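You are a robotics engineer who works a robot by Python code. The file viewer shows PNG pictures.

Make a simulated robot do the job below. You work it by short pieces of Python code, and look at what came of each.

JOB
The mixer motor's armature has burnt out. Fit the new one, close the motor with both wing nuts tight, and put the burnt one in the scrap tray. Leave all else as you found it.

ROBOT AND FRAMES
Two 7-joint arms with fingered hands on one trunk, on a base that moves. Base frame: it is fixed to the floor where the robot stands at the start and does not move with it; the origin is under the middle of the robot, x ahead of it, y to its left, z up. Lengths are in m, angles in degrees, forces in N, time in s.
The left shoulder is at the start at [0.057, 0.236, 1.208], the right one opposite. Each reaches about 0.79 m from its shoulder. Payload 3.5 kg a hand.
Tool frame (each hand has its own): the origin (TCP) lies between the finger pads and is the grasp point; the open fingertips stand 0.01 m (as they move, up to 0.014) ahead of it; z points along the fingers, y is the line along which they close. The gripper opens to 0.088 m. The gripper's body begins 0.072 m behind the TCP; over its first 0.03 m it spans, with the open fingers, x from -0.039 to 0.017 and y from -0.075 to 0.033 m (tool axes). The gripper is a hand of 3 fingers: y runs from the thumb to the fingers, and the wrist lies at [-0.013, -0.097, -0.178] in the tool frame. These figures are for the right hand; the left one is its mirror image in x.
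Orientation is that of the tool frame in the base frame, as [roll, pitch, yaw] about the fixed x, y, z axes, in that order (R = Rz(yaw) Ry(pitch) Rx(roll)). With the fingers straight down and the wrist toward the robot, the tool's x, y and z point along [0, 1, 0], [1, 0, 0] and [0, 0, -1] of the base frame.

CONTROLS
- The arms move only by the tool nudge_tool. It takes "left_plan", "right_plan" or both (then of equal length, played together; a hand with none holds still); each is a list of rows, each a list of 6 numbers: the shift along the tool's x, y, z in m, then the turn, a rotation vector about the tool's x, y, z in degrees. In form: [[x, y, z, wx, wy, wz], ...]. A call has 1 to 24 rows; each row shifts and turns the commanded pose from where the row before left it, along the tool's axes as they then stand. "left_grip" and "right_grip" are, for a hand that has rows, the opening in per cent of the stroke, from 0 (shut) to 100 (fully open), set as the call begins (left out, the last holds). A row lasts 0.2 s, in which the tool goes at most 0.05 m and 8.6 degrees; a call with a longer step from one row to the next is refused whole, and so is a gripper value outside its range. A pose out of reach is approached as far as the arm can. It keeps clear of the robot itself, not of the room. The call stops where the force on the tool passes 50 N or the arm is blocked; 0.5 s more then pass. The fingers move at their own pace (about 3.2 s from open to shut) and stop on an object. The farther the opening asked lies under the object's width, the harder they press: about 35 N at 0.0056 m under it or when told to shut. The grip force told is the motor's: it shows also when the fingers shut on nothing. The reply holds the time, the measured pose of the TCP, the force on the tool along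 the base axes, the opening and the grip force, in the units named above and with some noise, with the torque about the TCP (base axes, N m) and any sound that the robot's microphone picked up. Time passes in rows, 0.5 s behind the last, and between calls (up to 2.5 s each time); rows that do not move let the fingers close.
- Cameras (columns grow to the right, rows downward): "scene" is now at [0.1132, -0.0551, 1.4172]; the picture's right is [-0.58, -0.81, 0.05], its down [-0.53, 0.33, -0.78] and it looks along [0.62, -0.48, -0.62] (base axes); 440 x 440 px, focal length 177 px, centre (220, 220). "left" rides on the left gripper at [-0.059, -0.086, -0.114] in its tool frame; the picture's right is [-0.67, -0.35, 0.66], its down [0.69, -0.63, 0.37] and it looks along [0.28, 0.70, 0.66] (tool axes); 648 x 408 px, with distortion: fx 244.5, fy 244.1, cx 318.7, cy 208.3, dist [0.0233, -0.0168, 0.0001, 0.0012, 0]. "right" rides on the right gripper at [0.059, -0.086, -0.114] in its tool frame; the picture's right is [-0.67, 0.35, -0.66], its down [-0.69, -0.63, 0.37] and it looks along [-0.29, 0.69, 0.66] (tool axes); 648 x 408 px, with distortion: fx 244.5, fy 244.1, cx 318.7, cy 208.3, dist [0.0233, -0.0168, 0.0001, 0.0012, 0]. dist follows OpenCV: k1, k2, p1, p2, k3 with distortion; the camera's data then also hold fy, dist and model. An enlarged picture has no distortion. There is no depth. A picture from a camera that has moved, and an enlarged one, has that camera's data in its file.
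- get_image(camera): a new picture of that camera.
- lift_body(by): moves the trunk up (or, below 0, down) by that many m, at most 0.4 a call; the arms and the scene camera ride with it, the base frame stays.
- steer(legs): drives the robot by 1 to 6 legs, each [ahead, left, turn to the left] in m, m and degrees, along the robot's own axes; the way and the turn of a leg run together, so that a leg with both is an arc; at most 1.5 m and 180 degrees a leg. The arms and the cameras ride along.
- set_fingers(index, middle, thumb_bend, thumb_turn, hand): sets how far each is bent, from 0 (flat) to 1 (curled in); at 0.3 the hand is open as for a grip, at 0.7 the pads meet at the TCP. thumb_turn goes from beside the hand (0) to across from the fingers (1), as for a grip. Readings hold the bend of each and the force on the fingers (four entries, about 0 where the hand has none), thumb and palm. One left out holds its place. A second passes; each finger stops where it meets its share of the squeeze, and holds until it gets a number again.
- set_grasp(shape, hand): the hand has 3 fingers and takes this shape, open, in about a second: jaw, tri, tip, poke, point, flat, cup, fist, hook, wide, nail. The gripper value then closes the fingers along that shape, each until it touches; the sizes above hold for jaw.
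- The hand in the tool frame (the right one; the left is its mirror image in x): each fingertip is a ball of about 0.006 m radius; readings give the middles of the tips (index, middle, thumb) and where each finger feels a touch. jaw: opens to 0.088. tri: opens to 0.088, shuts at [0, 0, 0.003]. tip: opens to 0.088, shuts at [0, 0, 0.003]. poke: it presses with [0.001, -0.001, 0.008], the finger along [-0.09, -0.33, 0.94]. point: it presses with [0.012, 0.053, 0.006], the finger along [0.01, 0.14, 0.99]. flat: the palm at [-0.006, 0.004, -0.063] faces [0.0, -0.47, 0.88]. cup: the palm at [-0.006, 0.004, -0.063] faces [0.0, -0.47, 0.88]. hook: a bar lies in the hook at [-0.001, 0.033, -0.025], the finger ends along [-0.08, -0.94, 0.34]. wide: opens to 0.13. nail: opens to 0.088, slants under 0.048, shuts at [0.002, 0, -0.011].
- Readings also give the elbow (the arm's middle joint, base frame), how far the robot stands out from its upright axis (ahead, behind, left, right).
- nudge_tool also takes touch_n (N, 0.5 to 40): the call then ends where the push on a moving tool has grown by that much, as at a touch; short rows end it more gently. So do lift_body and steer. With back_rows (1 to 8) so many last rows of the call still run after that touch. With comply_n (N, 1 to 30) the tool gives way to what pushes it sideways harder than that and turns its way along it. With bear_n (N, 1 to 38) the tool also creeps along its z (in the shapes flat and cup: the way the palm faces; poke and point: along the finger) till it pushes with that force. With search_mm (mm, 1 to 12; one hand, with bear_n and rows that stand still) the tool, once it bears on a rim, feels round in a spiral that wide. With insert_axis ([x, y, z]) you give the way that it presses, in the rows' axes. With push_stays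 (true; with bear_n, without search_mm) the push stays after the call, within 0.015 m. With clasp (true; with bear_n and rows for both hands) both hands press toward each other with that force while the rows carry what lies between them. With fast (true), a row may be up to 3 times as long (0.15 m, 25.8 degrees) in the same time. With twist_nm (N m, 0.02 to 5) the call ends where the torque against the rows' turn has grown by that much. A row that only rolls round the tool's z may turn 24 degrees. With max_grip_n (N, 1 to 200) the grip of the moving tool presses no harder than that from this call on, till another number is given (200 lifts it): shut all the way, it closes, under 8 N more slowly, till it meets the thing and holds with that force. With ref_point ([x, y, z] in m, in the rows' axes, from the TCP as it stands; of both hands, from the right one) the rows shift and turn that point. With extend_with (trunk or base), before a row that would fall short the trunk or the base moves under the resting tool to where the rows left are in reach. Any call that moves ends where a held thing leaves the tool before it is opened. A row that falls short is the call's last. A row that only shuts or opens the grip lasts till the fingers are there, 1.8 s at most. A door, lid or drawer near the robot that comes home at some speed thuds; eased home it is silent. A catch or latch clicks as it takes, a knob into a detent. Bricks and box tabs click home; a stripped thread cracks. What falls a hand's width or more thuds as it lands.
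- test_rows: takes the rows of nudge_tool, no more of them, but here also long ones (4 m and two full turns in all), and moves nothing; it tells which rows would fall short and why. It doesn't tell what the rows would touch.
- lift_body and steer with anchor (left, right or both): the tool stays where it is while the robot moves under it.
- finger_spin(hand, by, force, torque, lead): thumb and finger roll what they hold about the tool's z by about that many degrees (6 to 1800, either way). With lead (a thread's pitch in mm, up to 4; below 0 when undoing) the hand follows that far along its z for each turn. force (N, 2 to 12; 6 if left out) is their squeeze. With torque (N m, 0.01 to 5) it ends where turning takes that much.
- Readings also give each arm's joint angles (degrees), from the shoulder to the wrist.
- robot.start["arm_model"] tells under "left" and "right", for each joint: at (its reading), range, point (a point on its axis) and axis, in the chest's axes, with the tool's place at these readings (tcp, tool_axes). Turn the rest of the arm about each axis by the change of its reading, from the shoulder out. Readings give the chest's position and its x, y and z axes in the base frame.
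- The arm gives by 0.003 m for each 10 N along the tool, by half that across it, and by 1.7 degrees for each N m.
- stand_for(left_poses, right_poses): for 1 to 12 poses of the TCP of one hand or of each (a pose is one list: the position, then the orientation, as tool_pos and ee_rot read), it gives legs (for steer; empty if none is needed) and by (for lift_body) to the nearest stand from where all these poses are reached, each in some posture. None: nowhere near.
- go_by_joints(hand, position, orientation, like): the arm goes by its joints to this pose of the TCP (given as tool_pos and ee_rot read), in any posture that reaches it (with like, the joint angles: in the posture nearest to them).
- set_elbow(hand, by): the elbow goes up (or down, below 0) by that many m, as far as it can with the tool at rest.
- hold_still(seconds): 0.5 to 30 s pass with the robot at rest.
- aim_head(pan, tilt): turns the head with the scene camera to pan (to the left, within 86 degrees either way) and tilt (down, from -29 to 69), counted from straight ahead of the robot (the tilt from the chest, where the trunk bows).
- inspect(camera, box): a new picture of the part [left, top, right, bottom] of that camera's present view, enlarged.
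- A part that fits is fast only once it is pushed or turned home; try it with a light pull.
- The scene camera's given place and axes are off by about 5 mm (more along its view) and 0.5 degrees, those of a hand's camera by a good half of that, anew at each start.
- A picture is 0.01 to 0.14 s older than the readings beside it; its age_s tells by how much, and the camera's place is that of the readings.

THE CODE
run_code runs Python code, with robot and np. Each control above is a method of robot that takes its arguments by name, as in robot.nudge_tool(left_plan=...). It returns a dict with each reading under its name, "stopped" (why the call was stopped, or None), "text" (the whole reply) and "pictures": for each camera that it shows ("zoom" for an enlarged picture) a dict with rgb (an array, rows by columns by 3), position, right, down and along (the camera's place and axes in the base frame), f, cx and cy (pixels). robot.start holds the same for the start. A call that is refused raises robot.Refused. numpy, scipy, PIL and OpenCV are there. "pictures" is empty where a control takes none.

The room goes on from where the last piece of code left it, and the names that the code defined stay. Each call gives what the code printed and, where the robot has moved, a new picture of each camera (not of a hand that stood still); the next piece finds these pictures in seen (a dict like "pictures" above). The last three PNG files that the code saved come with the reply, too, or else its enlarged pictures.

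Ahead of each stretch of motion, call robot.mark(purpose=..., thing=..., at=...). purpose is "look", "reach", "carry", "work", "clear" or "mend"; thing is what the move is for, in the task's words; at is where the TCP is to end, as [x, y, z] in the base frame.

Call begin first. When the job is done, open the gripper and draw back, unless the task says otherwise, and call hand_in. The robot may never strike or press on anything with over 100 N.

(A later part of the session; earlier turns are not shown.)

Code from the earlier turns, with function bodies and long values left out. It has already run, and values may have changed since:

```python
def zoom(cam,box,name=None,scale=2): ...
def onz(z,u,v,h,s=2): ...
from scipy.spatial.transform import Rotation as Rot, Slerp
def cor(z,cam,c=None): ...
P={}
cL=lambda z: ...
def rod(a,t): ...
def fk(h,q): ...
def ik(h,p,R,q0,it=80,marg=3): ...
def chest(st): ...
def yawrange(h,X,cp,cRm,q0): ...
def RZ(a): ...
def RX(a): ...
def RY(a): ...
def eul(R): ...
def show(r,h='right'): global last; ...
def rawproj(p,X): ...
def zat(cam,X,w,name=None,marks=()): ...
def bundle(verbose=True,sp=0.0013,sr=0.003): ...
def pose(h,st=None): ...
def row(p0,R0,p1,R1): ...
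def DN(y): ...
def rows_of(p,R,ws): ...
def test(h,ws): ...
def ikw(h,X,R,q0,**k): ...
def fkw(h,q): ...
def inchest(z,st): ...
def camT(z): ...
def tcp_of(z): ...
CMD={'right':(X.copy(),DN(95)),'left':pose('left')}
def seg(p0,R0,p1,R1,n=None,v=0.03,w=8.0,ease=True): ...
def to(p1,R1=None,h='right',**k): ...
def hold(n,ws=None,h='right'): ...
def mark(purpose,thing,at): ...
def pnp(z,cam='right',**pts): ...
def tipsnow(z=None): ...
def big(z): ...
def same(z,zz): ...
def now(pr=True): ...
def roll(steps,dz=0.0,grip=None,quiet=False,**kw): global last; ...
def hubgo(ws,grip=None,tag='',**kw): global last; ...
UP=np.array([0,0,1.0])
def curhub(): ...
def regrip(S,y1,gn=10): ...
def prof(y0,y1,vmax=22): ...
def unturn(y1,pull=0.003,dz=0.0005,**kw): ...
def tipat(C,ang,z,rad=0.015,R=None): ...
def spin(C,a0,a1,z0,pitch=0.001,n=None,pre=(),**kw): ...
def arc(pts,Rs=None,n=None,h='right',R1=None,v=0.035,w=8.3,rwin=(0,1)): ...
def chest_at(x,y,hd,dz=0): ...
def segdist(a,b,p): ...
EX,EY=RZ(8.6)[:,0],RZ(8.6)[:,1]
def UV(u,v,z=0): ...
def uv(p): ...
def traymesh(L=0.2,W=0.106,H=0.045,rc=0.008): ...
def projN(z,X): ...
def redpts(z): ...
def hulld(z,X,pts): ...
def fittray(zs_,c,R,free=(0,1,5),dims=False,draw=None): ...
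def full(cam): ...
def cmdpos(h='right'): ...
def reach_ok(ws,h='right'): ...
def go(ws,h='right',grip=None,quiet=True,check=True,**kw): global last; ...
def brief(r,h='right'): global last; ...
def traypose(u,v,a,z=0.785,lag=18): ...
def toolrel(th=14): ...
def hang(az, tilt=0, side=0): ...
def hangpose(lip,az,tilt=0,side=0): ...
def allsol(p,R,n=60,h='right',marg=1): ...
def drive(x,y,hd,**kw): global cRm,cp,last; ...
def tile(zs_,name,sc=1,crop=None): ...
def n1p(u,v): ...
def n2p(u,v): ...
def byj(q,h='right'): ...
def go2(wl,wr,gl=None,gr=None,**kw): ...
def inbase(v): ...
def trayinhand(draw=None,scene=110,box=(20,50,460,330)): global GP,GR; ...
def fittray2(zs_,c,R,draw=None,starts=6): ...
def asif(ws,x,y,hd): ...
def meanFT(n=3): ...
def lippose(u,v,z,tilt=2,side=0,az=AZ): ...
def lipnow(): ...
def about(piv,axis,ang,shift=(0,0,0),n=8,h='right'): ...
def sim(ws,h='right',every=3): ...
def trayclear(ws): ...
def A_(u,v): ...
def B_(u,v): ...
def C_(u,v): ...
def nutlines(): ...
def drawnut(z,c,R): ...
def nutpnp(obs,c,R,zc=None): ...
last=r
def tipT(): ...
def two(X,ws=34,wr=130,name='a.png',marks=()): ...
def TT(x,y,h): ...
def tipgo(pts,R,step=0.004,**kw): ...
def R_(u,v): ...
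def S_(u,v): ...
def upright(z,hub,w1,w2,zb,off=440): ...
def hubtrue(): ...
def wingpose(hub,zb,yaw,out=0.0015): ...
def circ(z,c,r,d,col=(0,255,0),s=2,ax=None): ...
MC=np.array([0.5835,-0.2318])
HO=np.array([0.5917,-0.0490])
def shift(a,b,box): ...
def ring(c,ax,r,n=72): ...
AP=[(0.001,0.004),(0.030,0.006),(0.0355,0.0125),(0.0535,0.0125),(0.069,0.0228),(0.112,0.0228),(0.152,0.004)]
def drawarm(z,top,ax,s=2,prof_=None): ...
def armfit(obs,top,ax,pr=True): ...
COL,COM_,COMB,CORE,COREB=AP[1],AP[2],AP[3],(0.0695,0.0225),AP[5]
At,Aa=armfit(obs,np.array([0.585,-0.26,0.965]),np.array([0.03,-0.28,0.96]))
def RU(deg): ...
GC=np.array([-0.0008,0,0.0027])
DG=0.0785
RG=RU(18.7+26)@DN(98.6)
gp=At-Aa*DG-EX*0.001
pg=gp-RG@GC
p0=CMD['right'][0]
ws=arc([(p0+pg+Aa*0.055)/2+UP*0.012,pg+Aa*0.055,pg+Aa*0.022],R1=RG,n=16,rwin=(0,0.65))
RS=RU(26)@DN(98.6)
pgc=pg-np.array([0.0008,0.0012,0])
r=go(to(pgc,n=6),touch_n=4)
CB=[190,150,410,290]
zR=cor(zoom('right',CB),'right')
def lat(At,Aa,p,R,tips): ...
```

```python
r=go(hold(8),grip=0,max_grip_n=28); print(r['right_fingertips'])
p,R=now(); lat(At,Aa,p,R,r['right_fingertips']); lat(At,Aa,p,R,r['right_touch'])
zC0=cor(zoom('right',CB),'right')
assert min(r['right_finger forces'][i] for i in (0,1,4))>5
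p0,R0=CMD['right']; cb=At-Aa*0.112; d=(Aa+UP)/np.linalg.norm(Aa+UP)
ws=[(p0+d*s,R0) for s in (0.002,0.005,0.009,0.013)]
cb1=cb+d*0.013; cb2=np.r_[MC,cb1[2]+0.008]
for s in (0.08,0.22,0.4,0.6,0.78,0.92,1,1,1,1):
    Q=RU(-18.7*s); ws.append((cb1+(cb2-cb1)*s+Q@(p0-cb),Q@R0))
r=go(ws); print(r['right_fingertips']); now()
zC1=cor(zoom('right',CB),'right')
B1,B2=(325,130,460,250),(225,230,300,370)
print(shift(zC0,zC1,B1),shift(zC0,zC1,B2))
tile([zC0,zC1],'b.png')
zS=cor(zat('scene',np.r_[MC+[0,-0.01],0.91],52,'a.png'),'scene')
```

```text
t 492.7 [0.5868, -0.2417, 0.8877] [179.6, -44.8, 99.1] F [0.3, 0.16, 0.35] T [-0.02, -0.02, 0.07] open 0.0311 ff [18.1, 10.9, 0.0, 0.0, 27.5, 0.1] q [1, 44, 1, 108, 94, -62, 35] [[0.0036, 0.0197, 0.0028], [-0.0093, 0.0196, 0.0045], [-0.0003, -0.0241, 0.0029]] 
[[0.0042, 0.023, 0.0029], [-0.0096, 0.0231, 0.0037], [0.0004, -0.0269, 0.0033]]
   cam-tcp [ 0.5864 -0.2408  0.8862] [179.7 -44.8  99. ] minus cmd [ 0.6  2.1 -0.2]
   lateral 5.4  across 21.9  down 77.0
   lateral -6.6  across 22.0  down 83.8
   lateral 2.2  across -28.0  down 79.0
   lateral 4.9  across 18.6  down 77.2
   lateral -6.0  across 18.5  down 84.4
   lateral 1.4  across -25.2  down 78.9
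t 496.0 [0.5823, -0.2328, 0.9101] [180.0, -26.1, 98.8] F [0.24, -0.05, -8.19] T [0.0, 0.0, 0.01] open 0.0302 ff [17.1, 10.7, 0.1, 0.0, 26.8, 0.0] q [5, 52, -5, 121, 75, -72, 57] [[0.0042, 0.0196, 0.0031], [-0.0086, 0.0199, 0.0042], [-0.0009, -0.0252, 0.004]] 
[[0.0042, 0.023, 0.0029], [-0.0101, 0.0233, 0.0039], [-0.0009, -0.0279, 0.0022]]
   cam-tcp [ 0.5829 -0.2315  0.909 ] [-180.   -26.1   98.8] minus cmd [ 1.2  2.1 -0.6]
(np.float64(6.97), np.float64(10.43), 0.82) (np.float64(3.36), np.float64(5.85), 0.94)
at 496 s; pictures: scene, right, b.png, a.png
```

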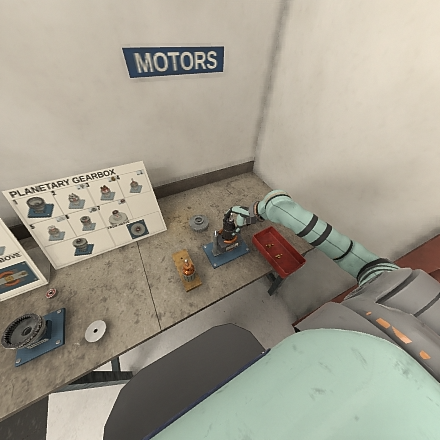

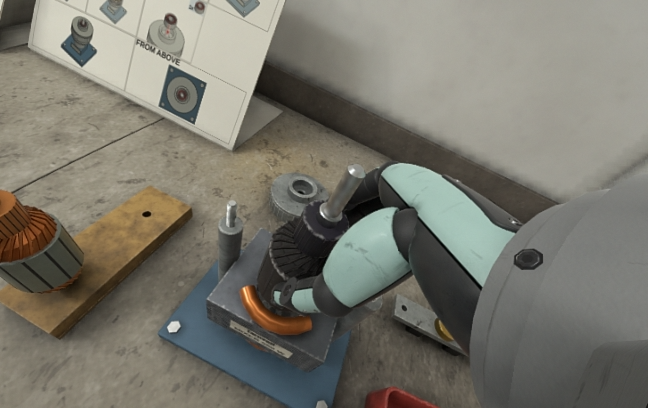

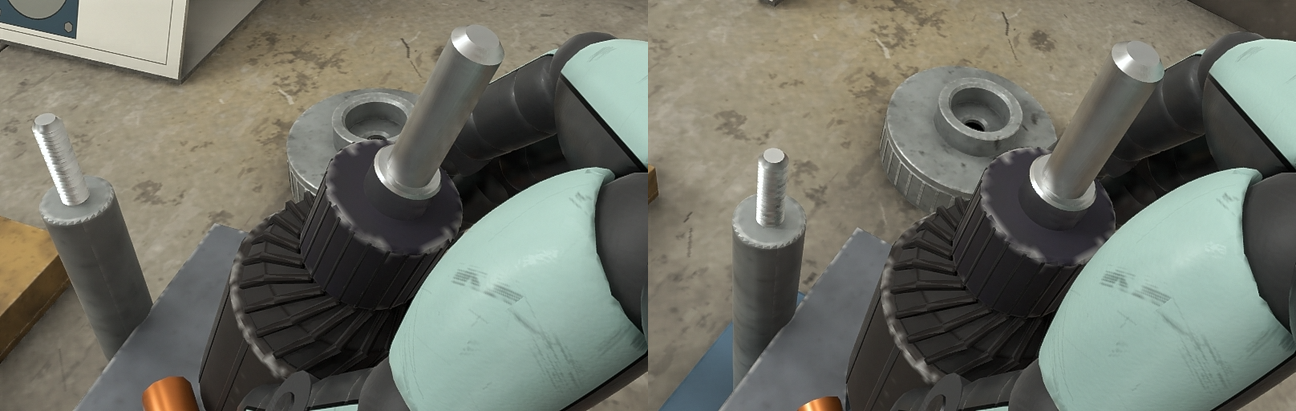

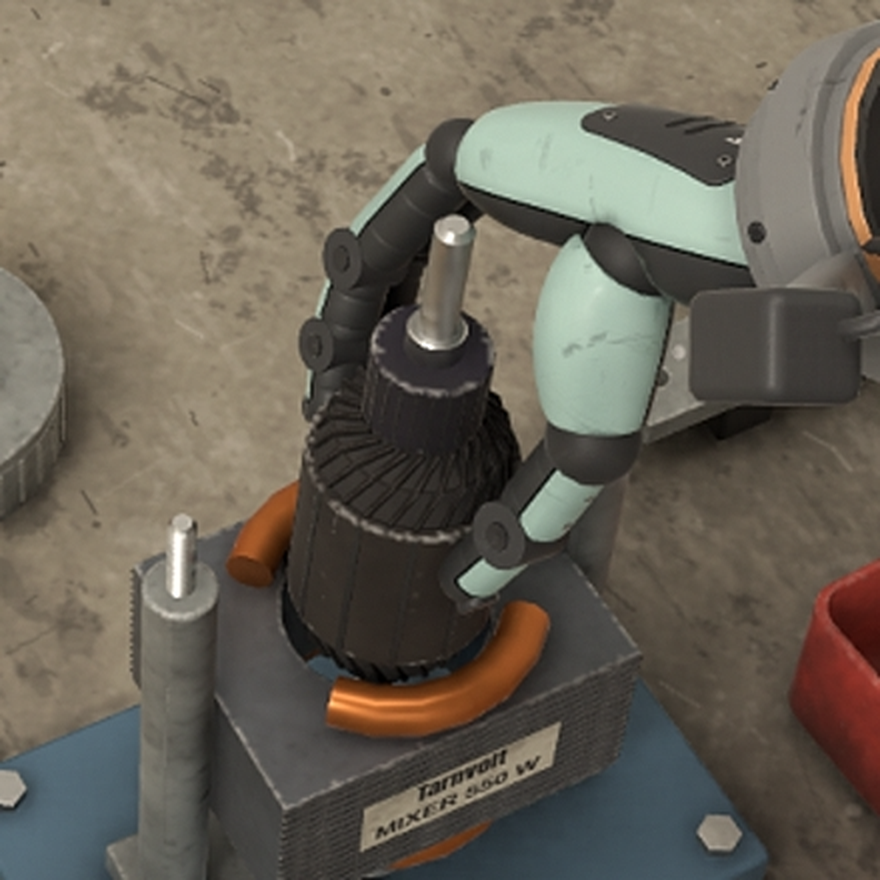

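```python
RS=CMD['right'][1]; p0=CMD['right'][0]
ph=np.r_[HO,0.868]-RS@GC
mark('carry','burnt armature',ph-UP*0.03)
r=go([(p0+UP*d,RS) for d in (0.004,0.011,0.02,0.026)])
zC2=cor(zoom('right',CB),'right'); B1=(340,160,455,255); s1,s2=shift(zC1,zC2,B1),shift(zC1,zC2,B2); print(s1,s2)
assert max(map(abs,s2[:2]))<1.5 and max(map(abs,s1[:2]))<3
ws=arc([np.r_[p0[:2],0.98],(0.62,-0.17,0.98),ph+UP*0.085,ph],v=0.021); print(len(ws))
r=go(ws+hold(2,ws)); print(r['right_fingertips']); p,R=now()
zC3=cor(zoom('right',CB),'right'); print(shift(zC2,zC3,B1),shift(zC2,zC3,B2))
zS=cor(zat('scene',np.r_[HO,0.86],52,'b.png',marks=[np.r_[HO,0.778]]),'scene')
zs=two(np.r_[HO,0.795],ws=30,wr=110,marks=[np.r_[HO,0.778]])
```

```text
t 497.2 [0.5805, -0.2333, 0.9364] [180.0, -26.1, 98.8] F [-0.7, 0.0, -8.6] T [-0.02, -0.05, 0.05] open 0.0302 ff [17.0, 10.6, 0.0, 0.0, 26.8, 0.0] q [7, 54, -3, 123, 78, -75, 61] [[0.0039, 0.0196, 0.0031], [-0.0083, 0.0197, 0.0034], [-0.0003, -0.024, 0.0028]] 
(np.float64(-0.56), np.float64(-0.24), 0.99) (np.float64(-0.15), np.float64(0.03), 0.99)
19
t 502.2 [0.5916, -0.0483, 0.8725] [180.0, -26.0, 98.8] F [-0.01, 0.0, -7.92] T [-0.05, -0.02, -0.01] open 0.0297 ff [17.5, 8.8, 0.0, 0.0, 27.3, 0.1] q [26, 34, -34, 114, 48, -77, 82] [[0.0076, 0.0191, 0.0027], [-0.0087, 0.0178, 0.004], [0.0018, -0.0249, 0.003]] 
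[[0.0075, 0.0233, 0.0029], [-0.0087, 0.022, 0.0028], [0.0027, -0.0288, 0.0026]]
   cam-tcp [ 0.5925 -0.047   0.8715] [-179.9  -26.1   98.8] minus cmd [0.7 2.5 0.7]
(np.float64(-9.9), np.float64(-7.87), 0.96) (np.float64(-10.84), np.float64(-7.98), 0.91)
b.png [ 0.5917 -0.049   0.778 ] 491 647
at 502 s; pictures: scene, right, b.png, a.png
```

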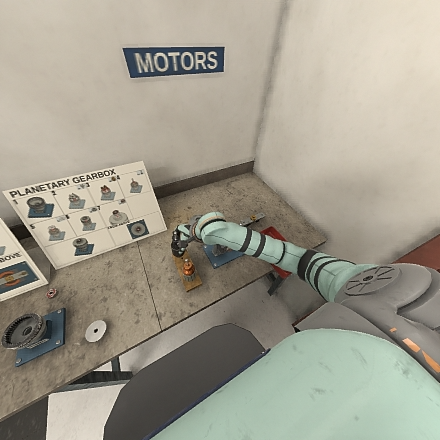

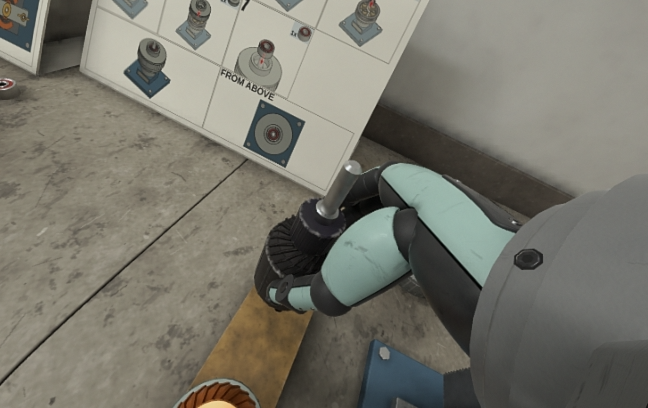

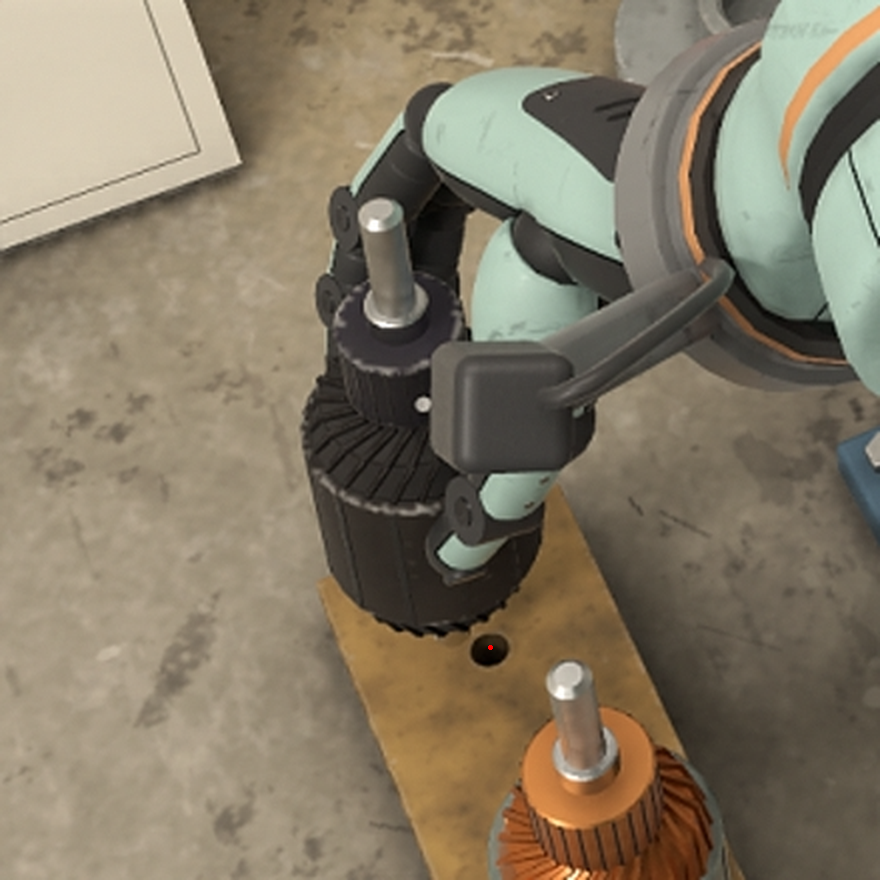

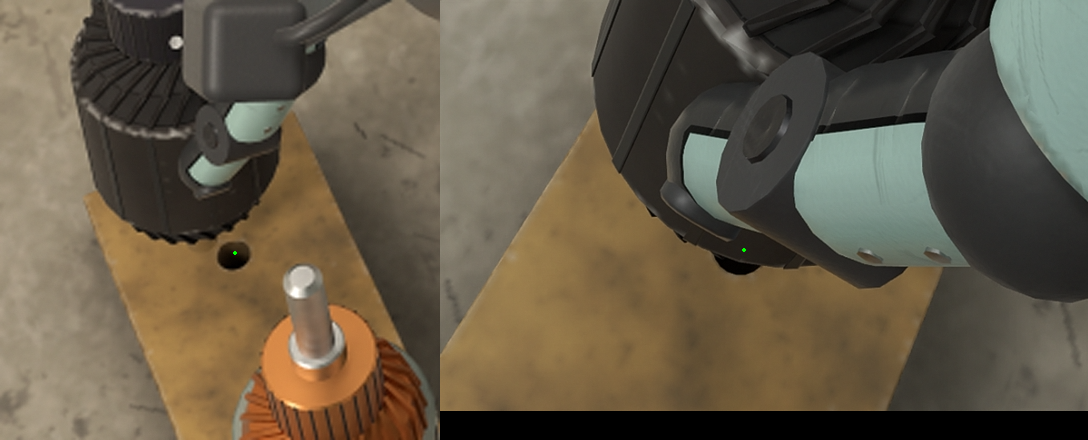

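```python
CB2=[170,150,430,314]
zR=cor(zoom('right',CB2,'a.png'),'right')
print(onz(zS,489.5,650,0.778))
```

```text
[ 0.5911 -0.0486  0.778 ]
at 502 s; pictures: a.png
```

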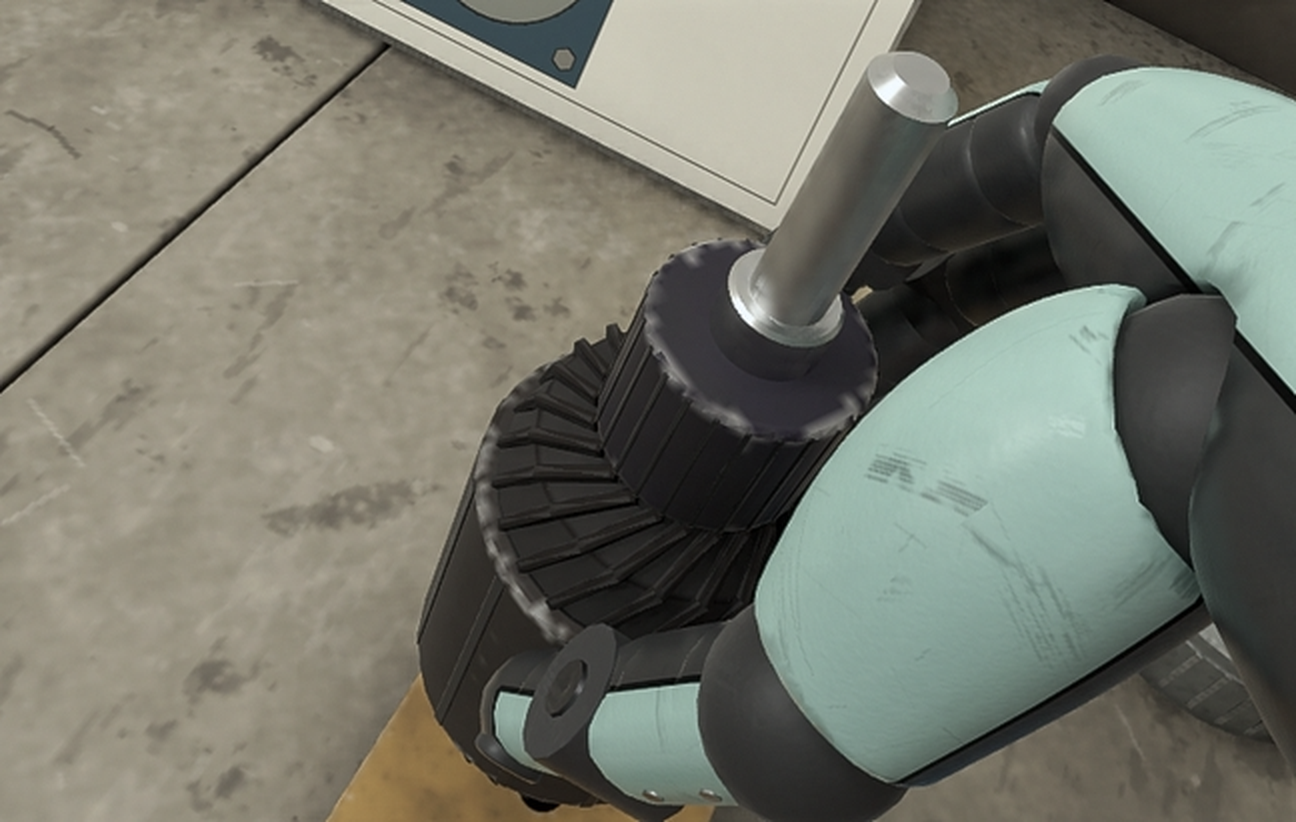

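```python
TOP=(0,0)
def obsl(CORE,COREB): return [(zR,TOP,[(920,73)],2),(zR,TOP,[(920,73)],2),(zR,COL,[(752,249),(735,264),(728,286),(738,313),(760,335),(792,346),(825,342),(843,320)],2),
(zR,COM_,[(730,239),(690,247),(657,275),(645,315),(655,355),(685,397),(730,427),(780,441),(825,436),(862,410),(877,370),(865,325)],2),
(zR,CORE,[(540,370),(503,402),(480,450),(477,500),(490,555),(520,605),(550,640)],2),
(zR,COREB,[(418,640),(423,680),(438,720),(465,756),(560,803)],2),
(zS,TOP,[(379,211)],2),(zS,TOP,[(379,211)],2),(zS,COL,[(365,303),(372,322),(395,331),(420,320),(427,302)],2),
(zS,COM_,[(334,322),(343,352),(370,372),(400,375),(430,366),(463,320),(456,295),(351,291)],2),
(zS,CORE,[(303,425),(308,461),(333,494),(370,512),(410,516),(440,508),(318,389)],2),
(zS,COREB,[(331,578),(355,607),(390,622),(430,626),(470,618),(505,598),(532,567),(543,540)],2)]
for rc in (0.0225,0.023):
  for db in (0.112,0.114,0.116):
    At,Aa=armfit(obsl((0.0695,rc),(db,rc)),np.r_[HO,0.948],UP.astype(float)); print('   ',rc,db,'tip',At-Aa*0.153,((At-Aa*0.153)[:2]-[0.5911,-0.0486])*1000)
print(onz(zR,541,793,0.778))
```

```text
top [ 0.5906 -0.0489  0.9482] axis [ 0.0144 -0.0475  0.9988] tilt 2.8 rms 2.8
    0.0225 0.112 tip [ 0.5884 -0.0416  0.7954] [-2.6885  6.9853]
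top [ 0.59   -0.0489  0.9486] axis [ 0.0037 -0.0482  0.9988] tilt 2.8 rms 2.7
    0.0225 0.114 tip [ 0.5894 -0.0416  0.7958] [-1.6598  7.0304]
top [ 0.5894 -0.049   0.9489] axis [-0.0066 -0.0489  0.9988] tilt 2.8 rms 2.9
    0.0225 0.116 tip [ 0.5904 -0.0415  0.7961] [-0.6882  7.0721]
top [ 0.5908 -0.0488  0.948 ] axis [ 0.0094 -0.0441  0.999 ] tilt 2.6 rms 2.8
    0.023 0.112 tip [ 0.5893 -0.0421  0.7952] [-1.7906  6.5463]
top [ 0.5901 -0.0489  0.9484] axis [-0.0012 -0.0449  0.999 ] tilt 2.6 rms 2.8
    0.023 0.114 tip [ 0.5903 -0.042   0.7955] [-0.7685  6.6027]
top [ 0.5896 -0.0489  0.9487] axis [-0.0114 -0.0457  0.9989] tilt 2.7 rms 2.9
    0.023 0.116 tip [ 0.5913 -0.0419  0.7959] [0.1957 6.6606]
[ 0.5908 -0.0485  0.778 ]
at 502 s; pictures: none, as the robot has not moved
```

```python
CORE,COREB=(0.0695,0.023),(0.114,0.023); AP[4],AP[5]=CORE,COREB
At,Aa=armfit(obsl(CORE,COREB),np.r_[HO,0.948],UP.astype(float))
HO=np.array([0.5911,-0.0486])
def align(At,Aa,tipto,h='right'):
    """commanded pose that puts the held armature upright with its tip at tipto"""
    p0,R0=CMD[h]; pt,_=now(False); tip=At-Aa*0.153
    Q=Rot.from_rotvec(np.cross(Aa,UP)).as_matrix()
    return tipto+Q@(pt-tip)+(p0-pt),Q@R0
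pt0,Rt0=now(False); tipT=Rt0.T@(At-Aa*0.153-pt0)
p1,R1=align(At,Aa,np.r_[HO,0.783])
r=go(to(p1,R1,n=6)+[(p1,R1)]); p,R=now(); print('tip',p+R@tipT)
zC4=cor(zoom('right',CB),'right'); print(shift(zC3,zC4,B1),shift(zC3,zC4,B2))
zS=cor(zat('scene',np.r_[HO,0.85],48),'scene')
drawarm(zS,np.r_[HO,0.783+0.153],UP).save('a.png')
zR=cor(zoom('right',CB2),'right'); drawarm(zR,np.r_[HO,0.783+0.153],UP).save('b.png')
```

```text
top [ 0.5901 -0.0489  0.9484] axis [-0.0012 -0.0449  0.999 ] tilt 2.6 rms 2.8
t 504.0 [0.5932, -0.0503, 0.8597] [-179.6, -23.7, 98.6] F [0.4, 0.3, -8.6] T [0.01, -0.01, 0.02] open 0.0299 ff [17.1, 11.6, 0.1, 0.1, 27.4, 0.0] q [26, 33, -35, 112, 46, -78, 82] [[0.0042, 0.0204, 0.0036], [-0.0079, 0.02, 0.0043], [0.0019, -0.0257, 0.0033]] 
   cam-tcp [ 0.5935 -0.0508  0.8587] [-179.4  -23.5   98.6] minus cmd [0.8 1.8 0.3]
tip [ 0.5913 -0.0495  0.7826]
(np.float64(5.01), np.float64(0.24), 0.91) (np.float64(3.03), np.float64(-0.85), 0.94)
at 504 s; pictures: scene, right, a.png, b.png
```

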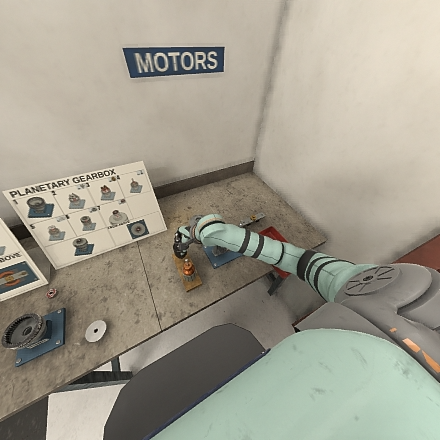

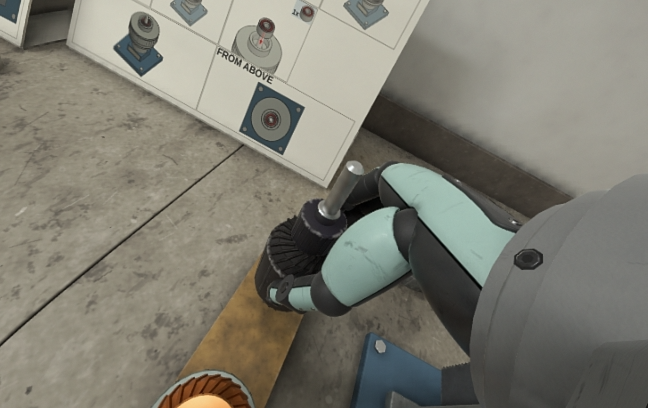

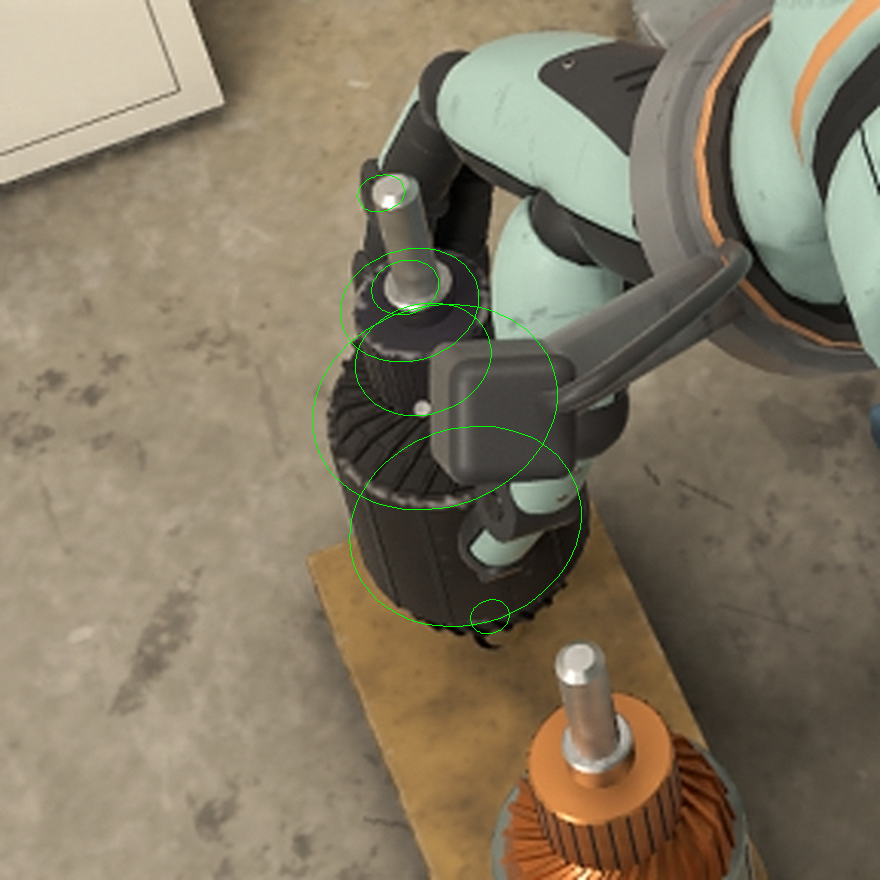

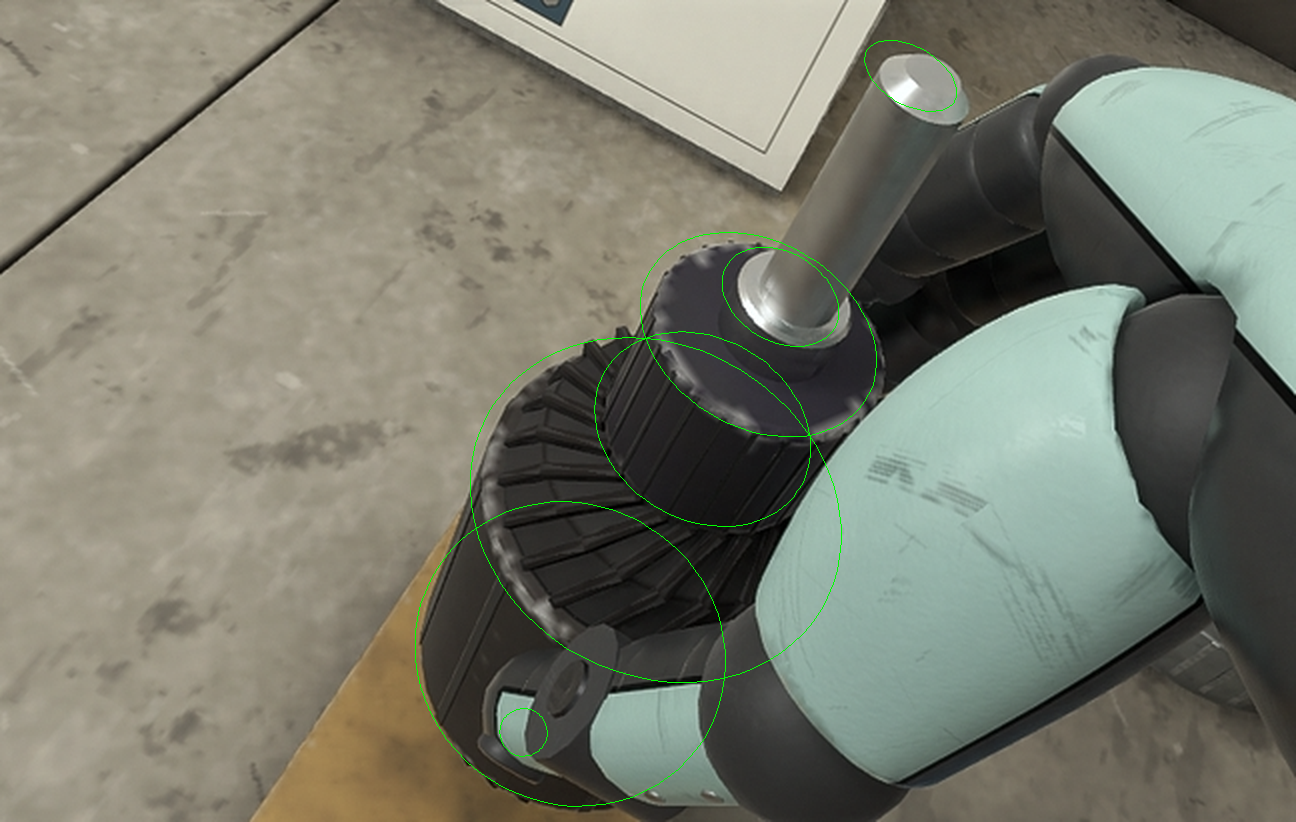

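```python
z0=zat('scene',np.r_[HO,0.78],14)
p0,R0=CMD['right']; d=np.array([-0.0002,0.0015,0])
r=go([(p0+d*0.7-UP*0.001,R0),(p0+d-UP*0.002,R0)]+[(p0+d-UP*s,R0) for s in np.arange(0.0035,0.0176,0.002)]+[(p0+d-UP*0.0175,R0)]*2,touch_n=4)
p,R=now(); print('tip',p+R@tipT)
zC5=cor(zoom('right',CB),'right'); print(shift(zC4,zC5,B1),shift(zC4,zC5,B2))
zS=cor(zat('scene',np.r_[HO,0.84],48),'scene')
tile([z0,drawarm(zS,np.r_[HO,(p+R@tipT)[2]+0.153],UP,s=1)],'a.png',1.5)
```

```text
t 506.6 [0.5931, -0.0508, 0.8425] [-179.6, -23.7, 98.6] F [0.46, 0.71, -6.85] T [0.02, 0.0, -0.01] open 0.0301 ff [17.0, 12.0, 0.0, 0.1, 27.7, 0.0] q [25, 33, -36, 110, 44, -74, 80] [[0.004, 0.0197, 0.0022], [-0.0083, 0.0188, 0.0048], [-0.0009, -0.0243, 0.0031]] 
   cam-tcp [ 0.5932 -0.0522  0.8424] [-179.5  -23.6   98.5] minus cmd [ 0.8 -1.   1.5]
tip [ 0.5911 -0.0506  0.7662]
(np.float64(13.15), np.float64(12.57), 0.85) (np.float64(10.29), np.float64(10.58), 0.83)
at 507 s; pictures: scene, right, a.png
```

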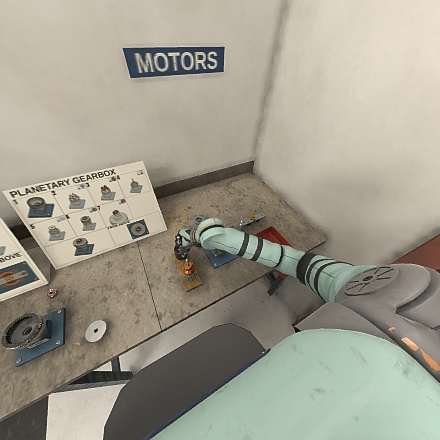

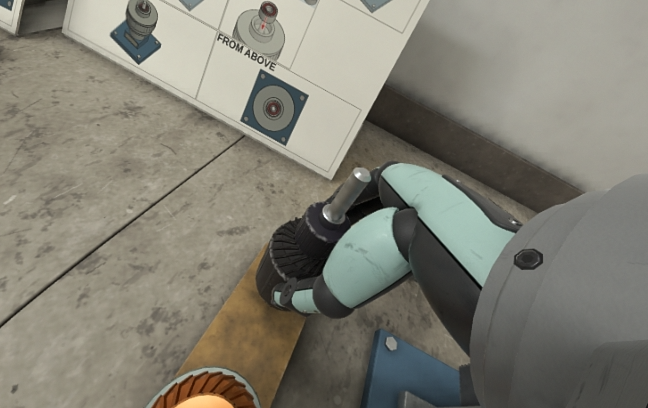

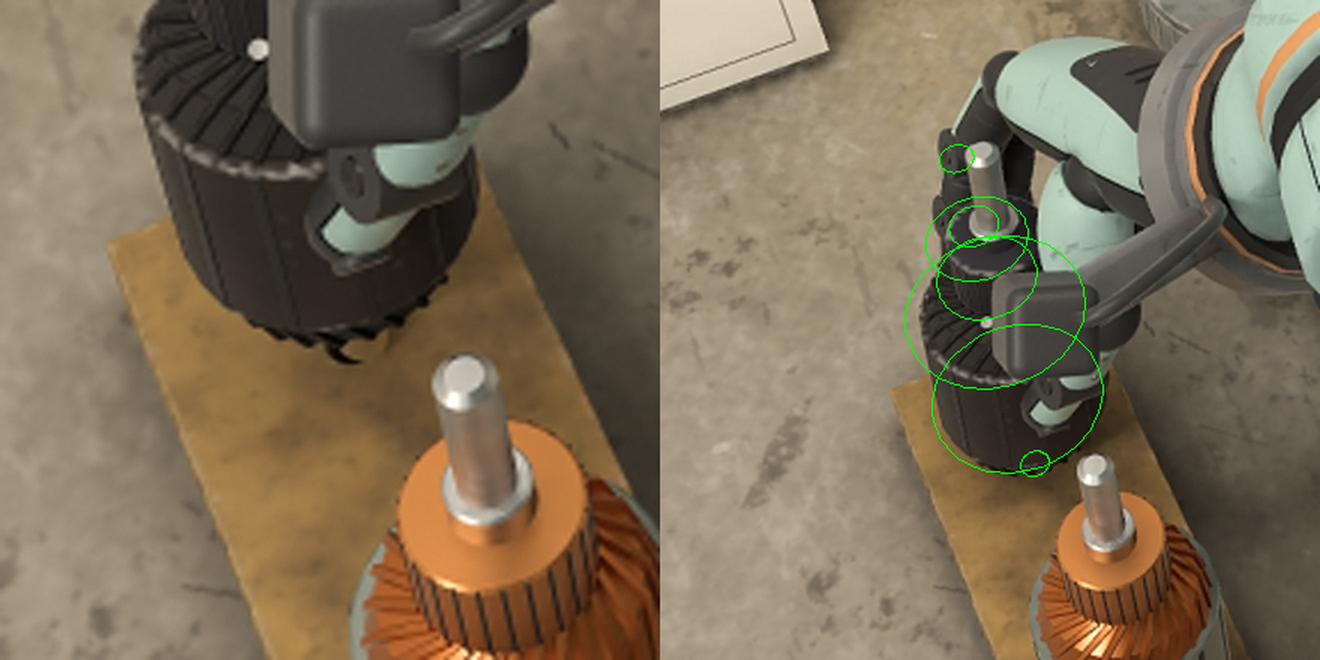

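```python
p0,R0=CMD['right']; d=np.array([-0.0003,0.002,-0.0005])
r=go([(p0+d*0.5,R0),(p0+d,R0)]+[(p0+d,R0)]*2,max_grip_n=16)
for gn in (12,9,7,5):
    if r['right_mean force'][2]>-4: break
    r=go(hold(3),max_grip_n=gn)
p,R=now(); print('tip',p+R@tipT)
zC6=cor(zoom('right',CB),'right'); print(shift(zC5,zC6,B1),shift(zC5,zC6,B2))
tile([zC5,zC6],'a.png')
```

```text
t 507.9 [0.5918, -0.0481, 0.843] [-179.6, -23.7, 98.6] F [0.66, -0.05, -5.41] T [0.01, -0.07, 0.05] open 0.0326 ff [10.4, 7.0, 0.0, 0.1, 16.3, 0.0] q [25, 32, -36, 110, 44, -75, 80] [[0.005, 0.0198, 0.0023], [-0.0091, 0.0182, 0.0038], [-0.0008, -0.025, 0.0028]] 
t 508.7 [0.5918, -0.0482, 0.8429] [-179.6, -23.6, 98.5] F [1.26, -0.04, -5.45] T [0.01, -0.08, 0.0] open 0.0349 ff [7.6, 6.5, 0.1, 0.0, 12.7, 0.0] q [25, 32, -36, 110, 44, -75, 80] [[0.0052, 0.0207, 0.0044], [-0.009, 0.0186, 0.0045], [-0.0001, -0.0247, 0.0034]] 
t 509.4 [0.5918, -0.0482, 0.843] [-179.6, -23.6, 98.5] F [1.72, 0.29, -4.77] T [-0.01, -0.07, -0.02] open 0.0357 ff [6.0, 5.0, 0.0, 0.0, 9.7, 0.0] q [25, 32, -36, 110, 44, -75, 80] [[0.0047, 0.0197, 0.0041], [-0.0078, 0.019, 0.0047], [-0.0006, -0.0244, 0.0031]] 
t 510.2 [0.5919, -0.0484, 0.8422] [-179.7, -23.6, 98.6] F [1.22, -0.03, -5.03] T [0.03, -0.09, 0.02] open 0.037 ff [4.6, 4.3, 0.0, 0.0, 7.8, 0.1] q [25, 32, -36, 110, 44, -75, 80] [[0.0041, 0.0198, 0.0037], [-0.0087, 0.0184, 0.0033], [0.0, -0.0252, 0.0028]] 
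t 511.1 [0.5918, -0.0484, 0.8424] [-179.7, -23.5, 98.6] F [0.72, 0.27, -5.0] T [-0.01, -0.04, -0.02] open 0.0374 ff [3.7, 3.5, 0.1, 0.0, 6.4, 0.1] q [25, 32, -36, 110, 44, -75, 80] [[0.0049, 0.02, 0.0041], [-0.0084, 0.0195, 0.0042], [0.0, -0.0243, 0.0026]] 
   cam-tcp [ 0.592  -0.0489  0.8424] [-179.6  -23.5   98.5] minus cmd [-0.1  0.2  2. ]
tip [ 0.59   -0.0475  0.7662]
(np.float64(-19.27), np.float64(-5.86), 0.94) (np.float64(-7.8), np.float64(-0.29), 0.92)
at 511 s; pictures: scene, right, a.png
```

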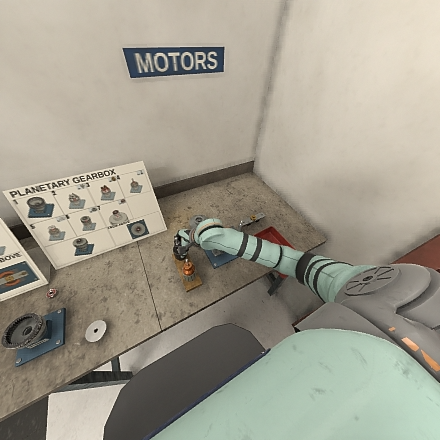

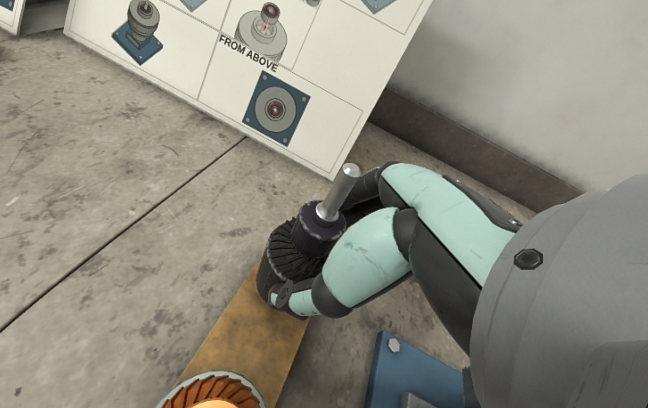

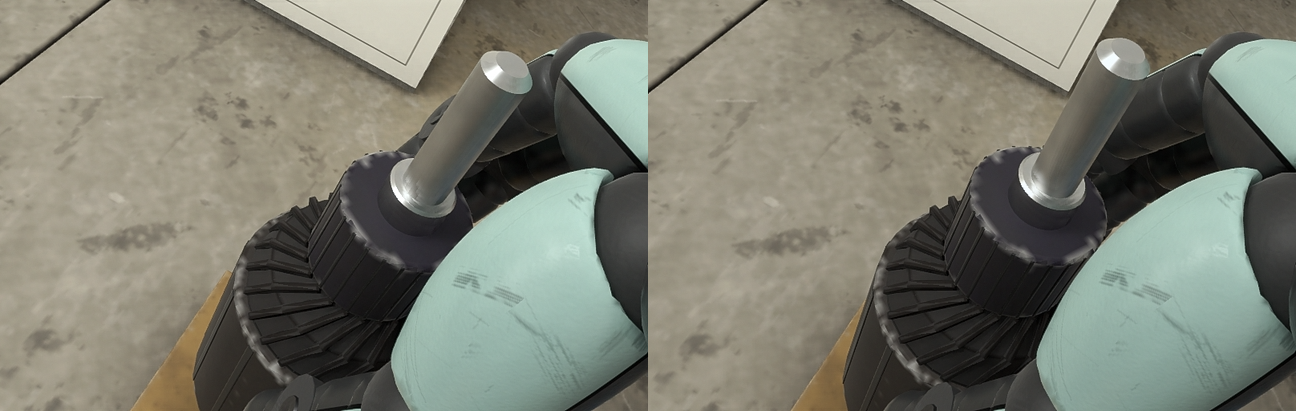

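```python
p0,R0=CMD['right']; d=np.array([0.0006,0,0])
r=go([(p0+d-UP*s,R0) for s in (0.001,0.002,0.003,0.004,0.005,0.006,0.006,0.006)],touch_n=5.5)
p,R=now(); print('tip',p+R@tipT)
zC7=cor(zoom('right',CB),'right'); print(shift(zC6,zC7,B1),shift(zC6,zC7,B2))
zS=cor(zat('scene',np.r_[HO,0.84],48),'scene')
zR=cor(zoom('right',CB2),'right')
tile([drawarm(zS,np.r_[HO,0.9156],UP,s=1),drawarm(zR,np.r_[HO,0.9156],UP,s=1)],'a.png',1.3)
```

```text
t 512.6 [0.592, -0.0488, 0.8423] [-179.6, -23.4, 98.6] F [-0.1, 0.2, -5.0] T [0.0, -0.09, -0.02] open 0.0384 ff [3.3, 3.5, 0.0, 0.0, 6.1, 0.1] q [25, 32, -36, 110, 44, -75, 80] [[0.005, 0.0196, 0.0039], [-0.0077, 0.019, 0.0043], [0.0002, -0.0254, 0.003]] ["stopped in row 5 (right hand): the force on the tool changed by as much as was asked; the commanded pose now lies on the row's line, as far along as the tool got"]
   cam-tcp [ 0.5921 -0.0494  0.8423] [-179.5  -23.5   98.4] minus cmd [ 0.1 -0.6 -0. ]
tip [ 0.59   -0.0479  0.7661]
(np.float64(0.1), np.float64(0.25), 0.99) (np.float64(-0.58), np.float64(0.1), 0.99)
at 513 s; pictures: scene, a.png
```

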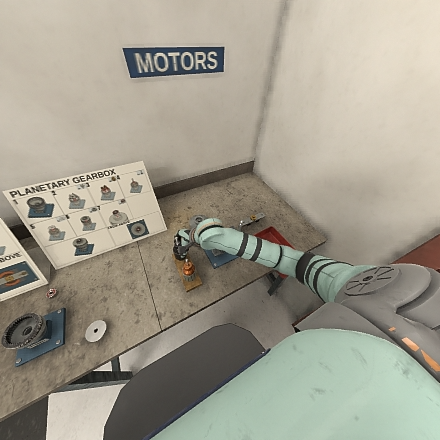

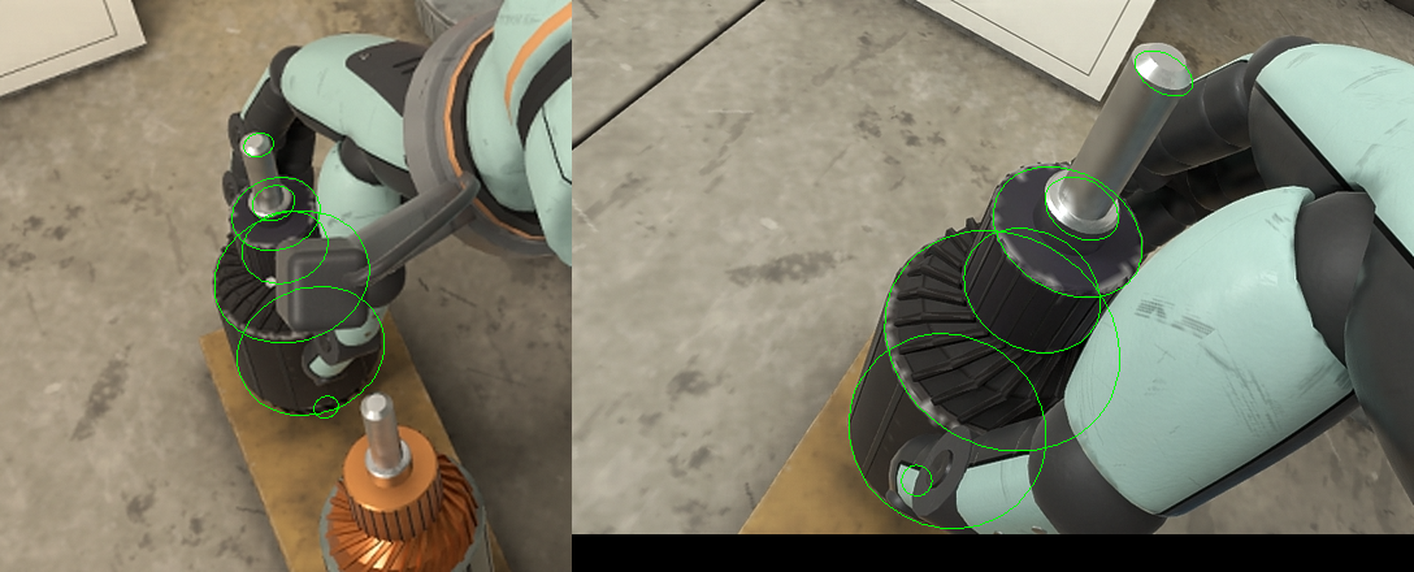

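```python
p0,R0=CMD['right']; pBurntC,RBurntC=p0.copy(),R0.copy()
RT=RU(20)@DN(98.6); GT=np.array([0.0003,0,0.003])
NT=P['newtop'].copy()
pn=NT-UP*0.046-RT@GT
mark('clear','burnt armature',p0+UP*0.05)
r=go(hold(5)+[(p0+UP*0.005,R0),(p0+UP*0.02,R0),(p0+UP*0.045,R0)],grip=68)
mark('reach','new armature',pn)
cp,cRm=chest(last)
ws=arc([p0+UP*0.105-EY*0.008,pn+UP*0.075-EY*0.004,pn+UP*0.035],R1=RT,v=0.03)
sim(ws+[(pn,RT),(pn+UP*0.13,RT)],every=2)
r=go(ws)
r=robot.set_grasp(shape='tip',hand='right'); brief(r); print(r['right_fingertips'])
now()
zS=cor(zat('scene',NT-UP*0.05,52),'scene'); drawarm(zS,NT,UP).save('a.png')
zR=cor(zoom('right',[170,170,410,321]),'right'); drawarm(zR,NT,UP).save('b.png')
```

```text
t 515.5 [0.5931, -0.0492, 0.8893] [-179.5, -23.6, 98.6] F [-0.5, -0.2, -0.5] T [-0.02, 0.0, -0.02] open 0.0607 ff [0.0, 0.0, 0.0, 0.0, 0.0, 0.0] q [28, 33, -34, 116, 51, -84, 85]  
    1 True [ 31.  35. -32. 118.  56. -91.  88.] [ 0.31 -0.43  0.98]
    3 True [  30.   37.  -31.  128.   61. -100.   97.] [ 0.31 -0.44  0.99]
    5 True [  25.   38.  -34.  138.   58. -106.  103.] [ 0.28 -0.45  0.98]
    7 True [  22.   37.  -38.  135.   49. -100.   99.] [ 0.26 -0.44  0.96]
    9 True [  34.   35.  -29.  142.   76. -126.  116.] [ 0.33 -0.43  0.99]
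t 517.5 [0.502, -0.0632, 0.9093] [179.9, -20.1, 98.7] F [-0.4, 0.1, -0.2] T [0.02, -0.04, 0.02] open 0.0607 ff [0.0, 0.0, 0.1, 0.0, 0.0, 0.1] q [22, 37, -38, 136, 49, -101, 99]  
t 518.4 [0.5025, -0.0627, 0.9093] [-179.9, -20.1, 98.6] F [-0.2, -0.3, 0.6] T [-0.04, -0.01, 0.0] open 0.0783 ff [0.1, 0.0, 0.0, 0.0, 0.1, 0.0] q [22, 36, -38, 135, 49, -101, 99]  
[[0.0012, 0.0507, 0.0015], [-0.0077, -0.0027, -0.0354], [0.0008, -0.0495, 0.001]]
   cam-tcp [ 0.5043 -0.062   0.9073] [-179.8  -20.1   98.6] minus cmd [ 1.   1.6 -0. ]
at 518 s; pictures: scene, right, a.png, b.png
```

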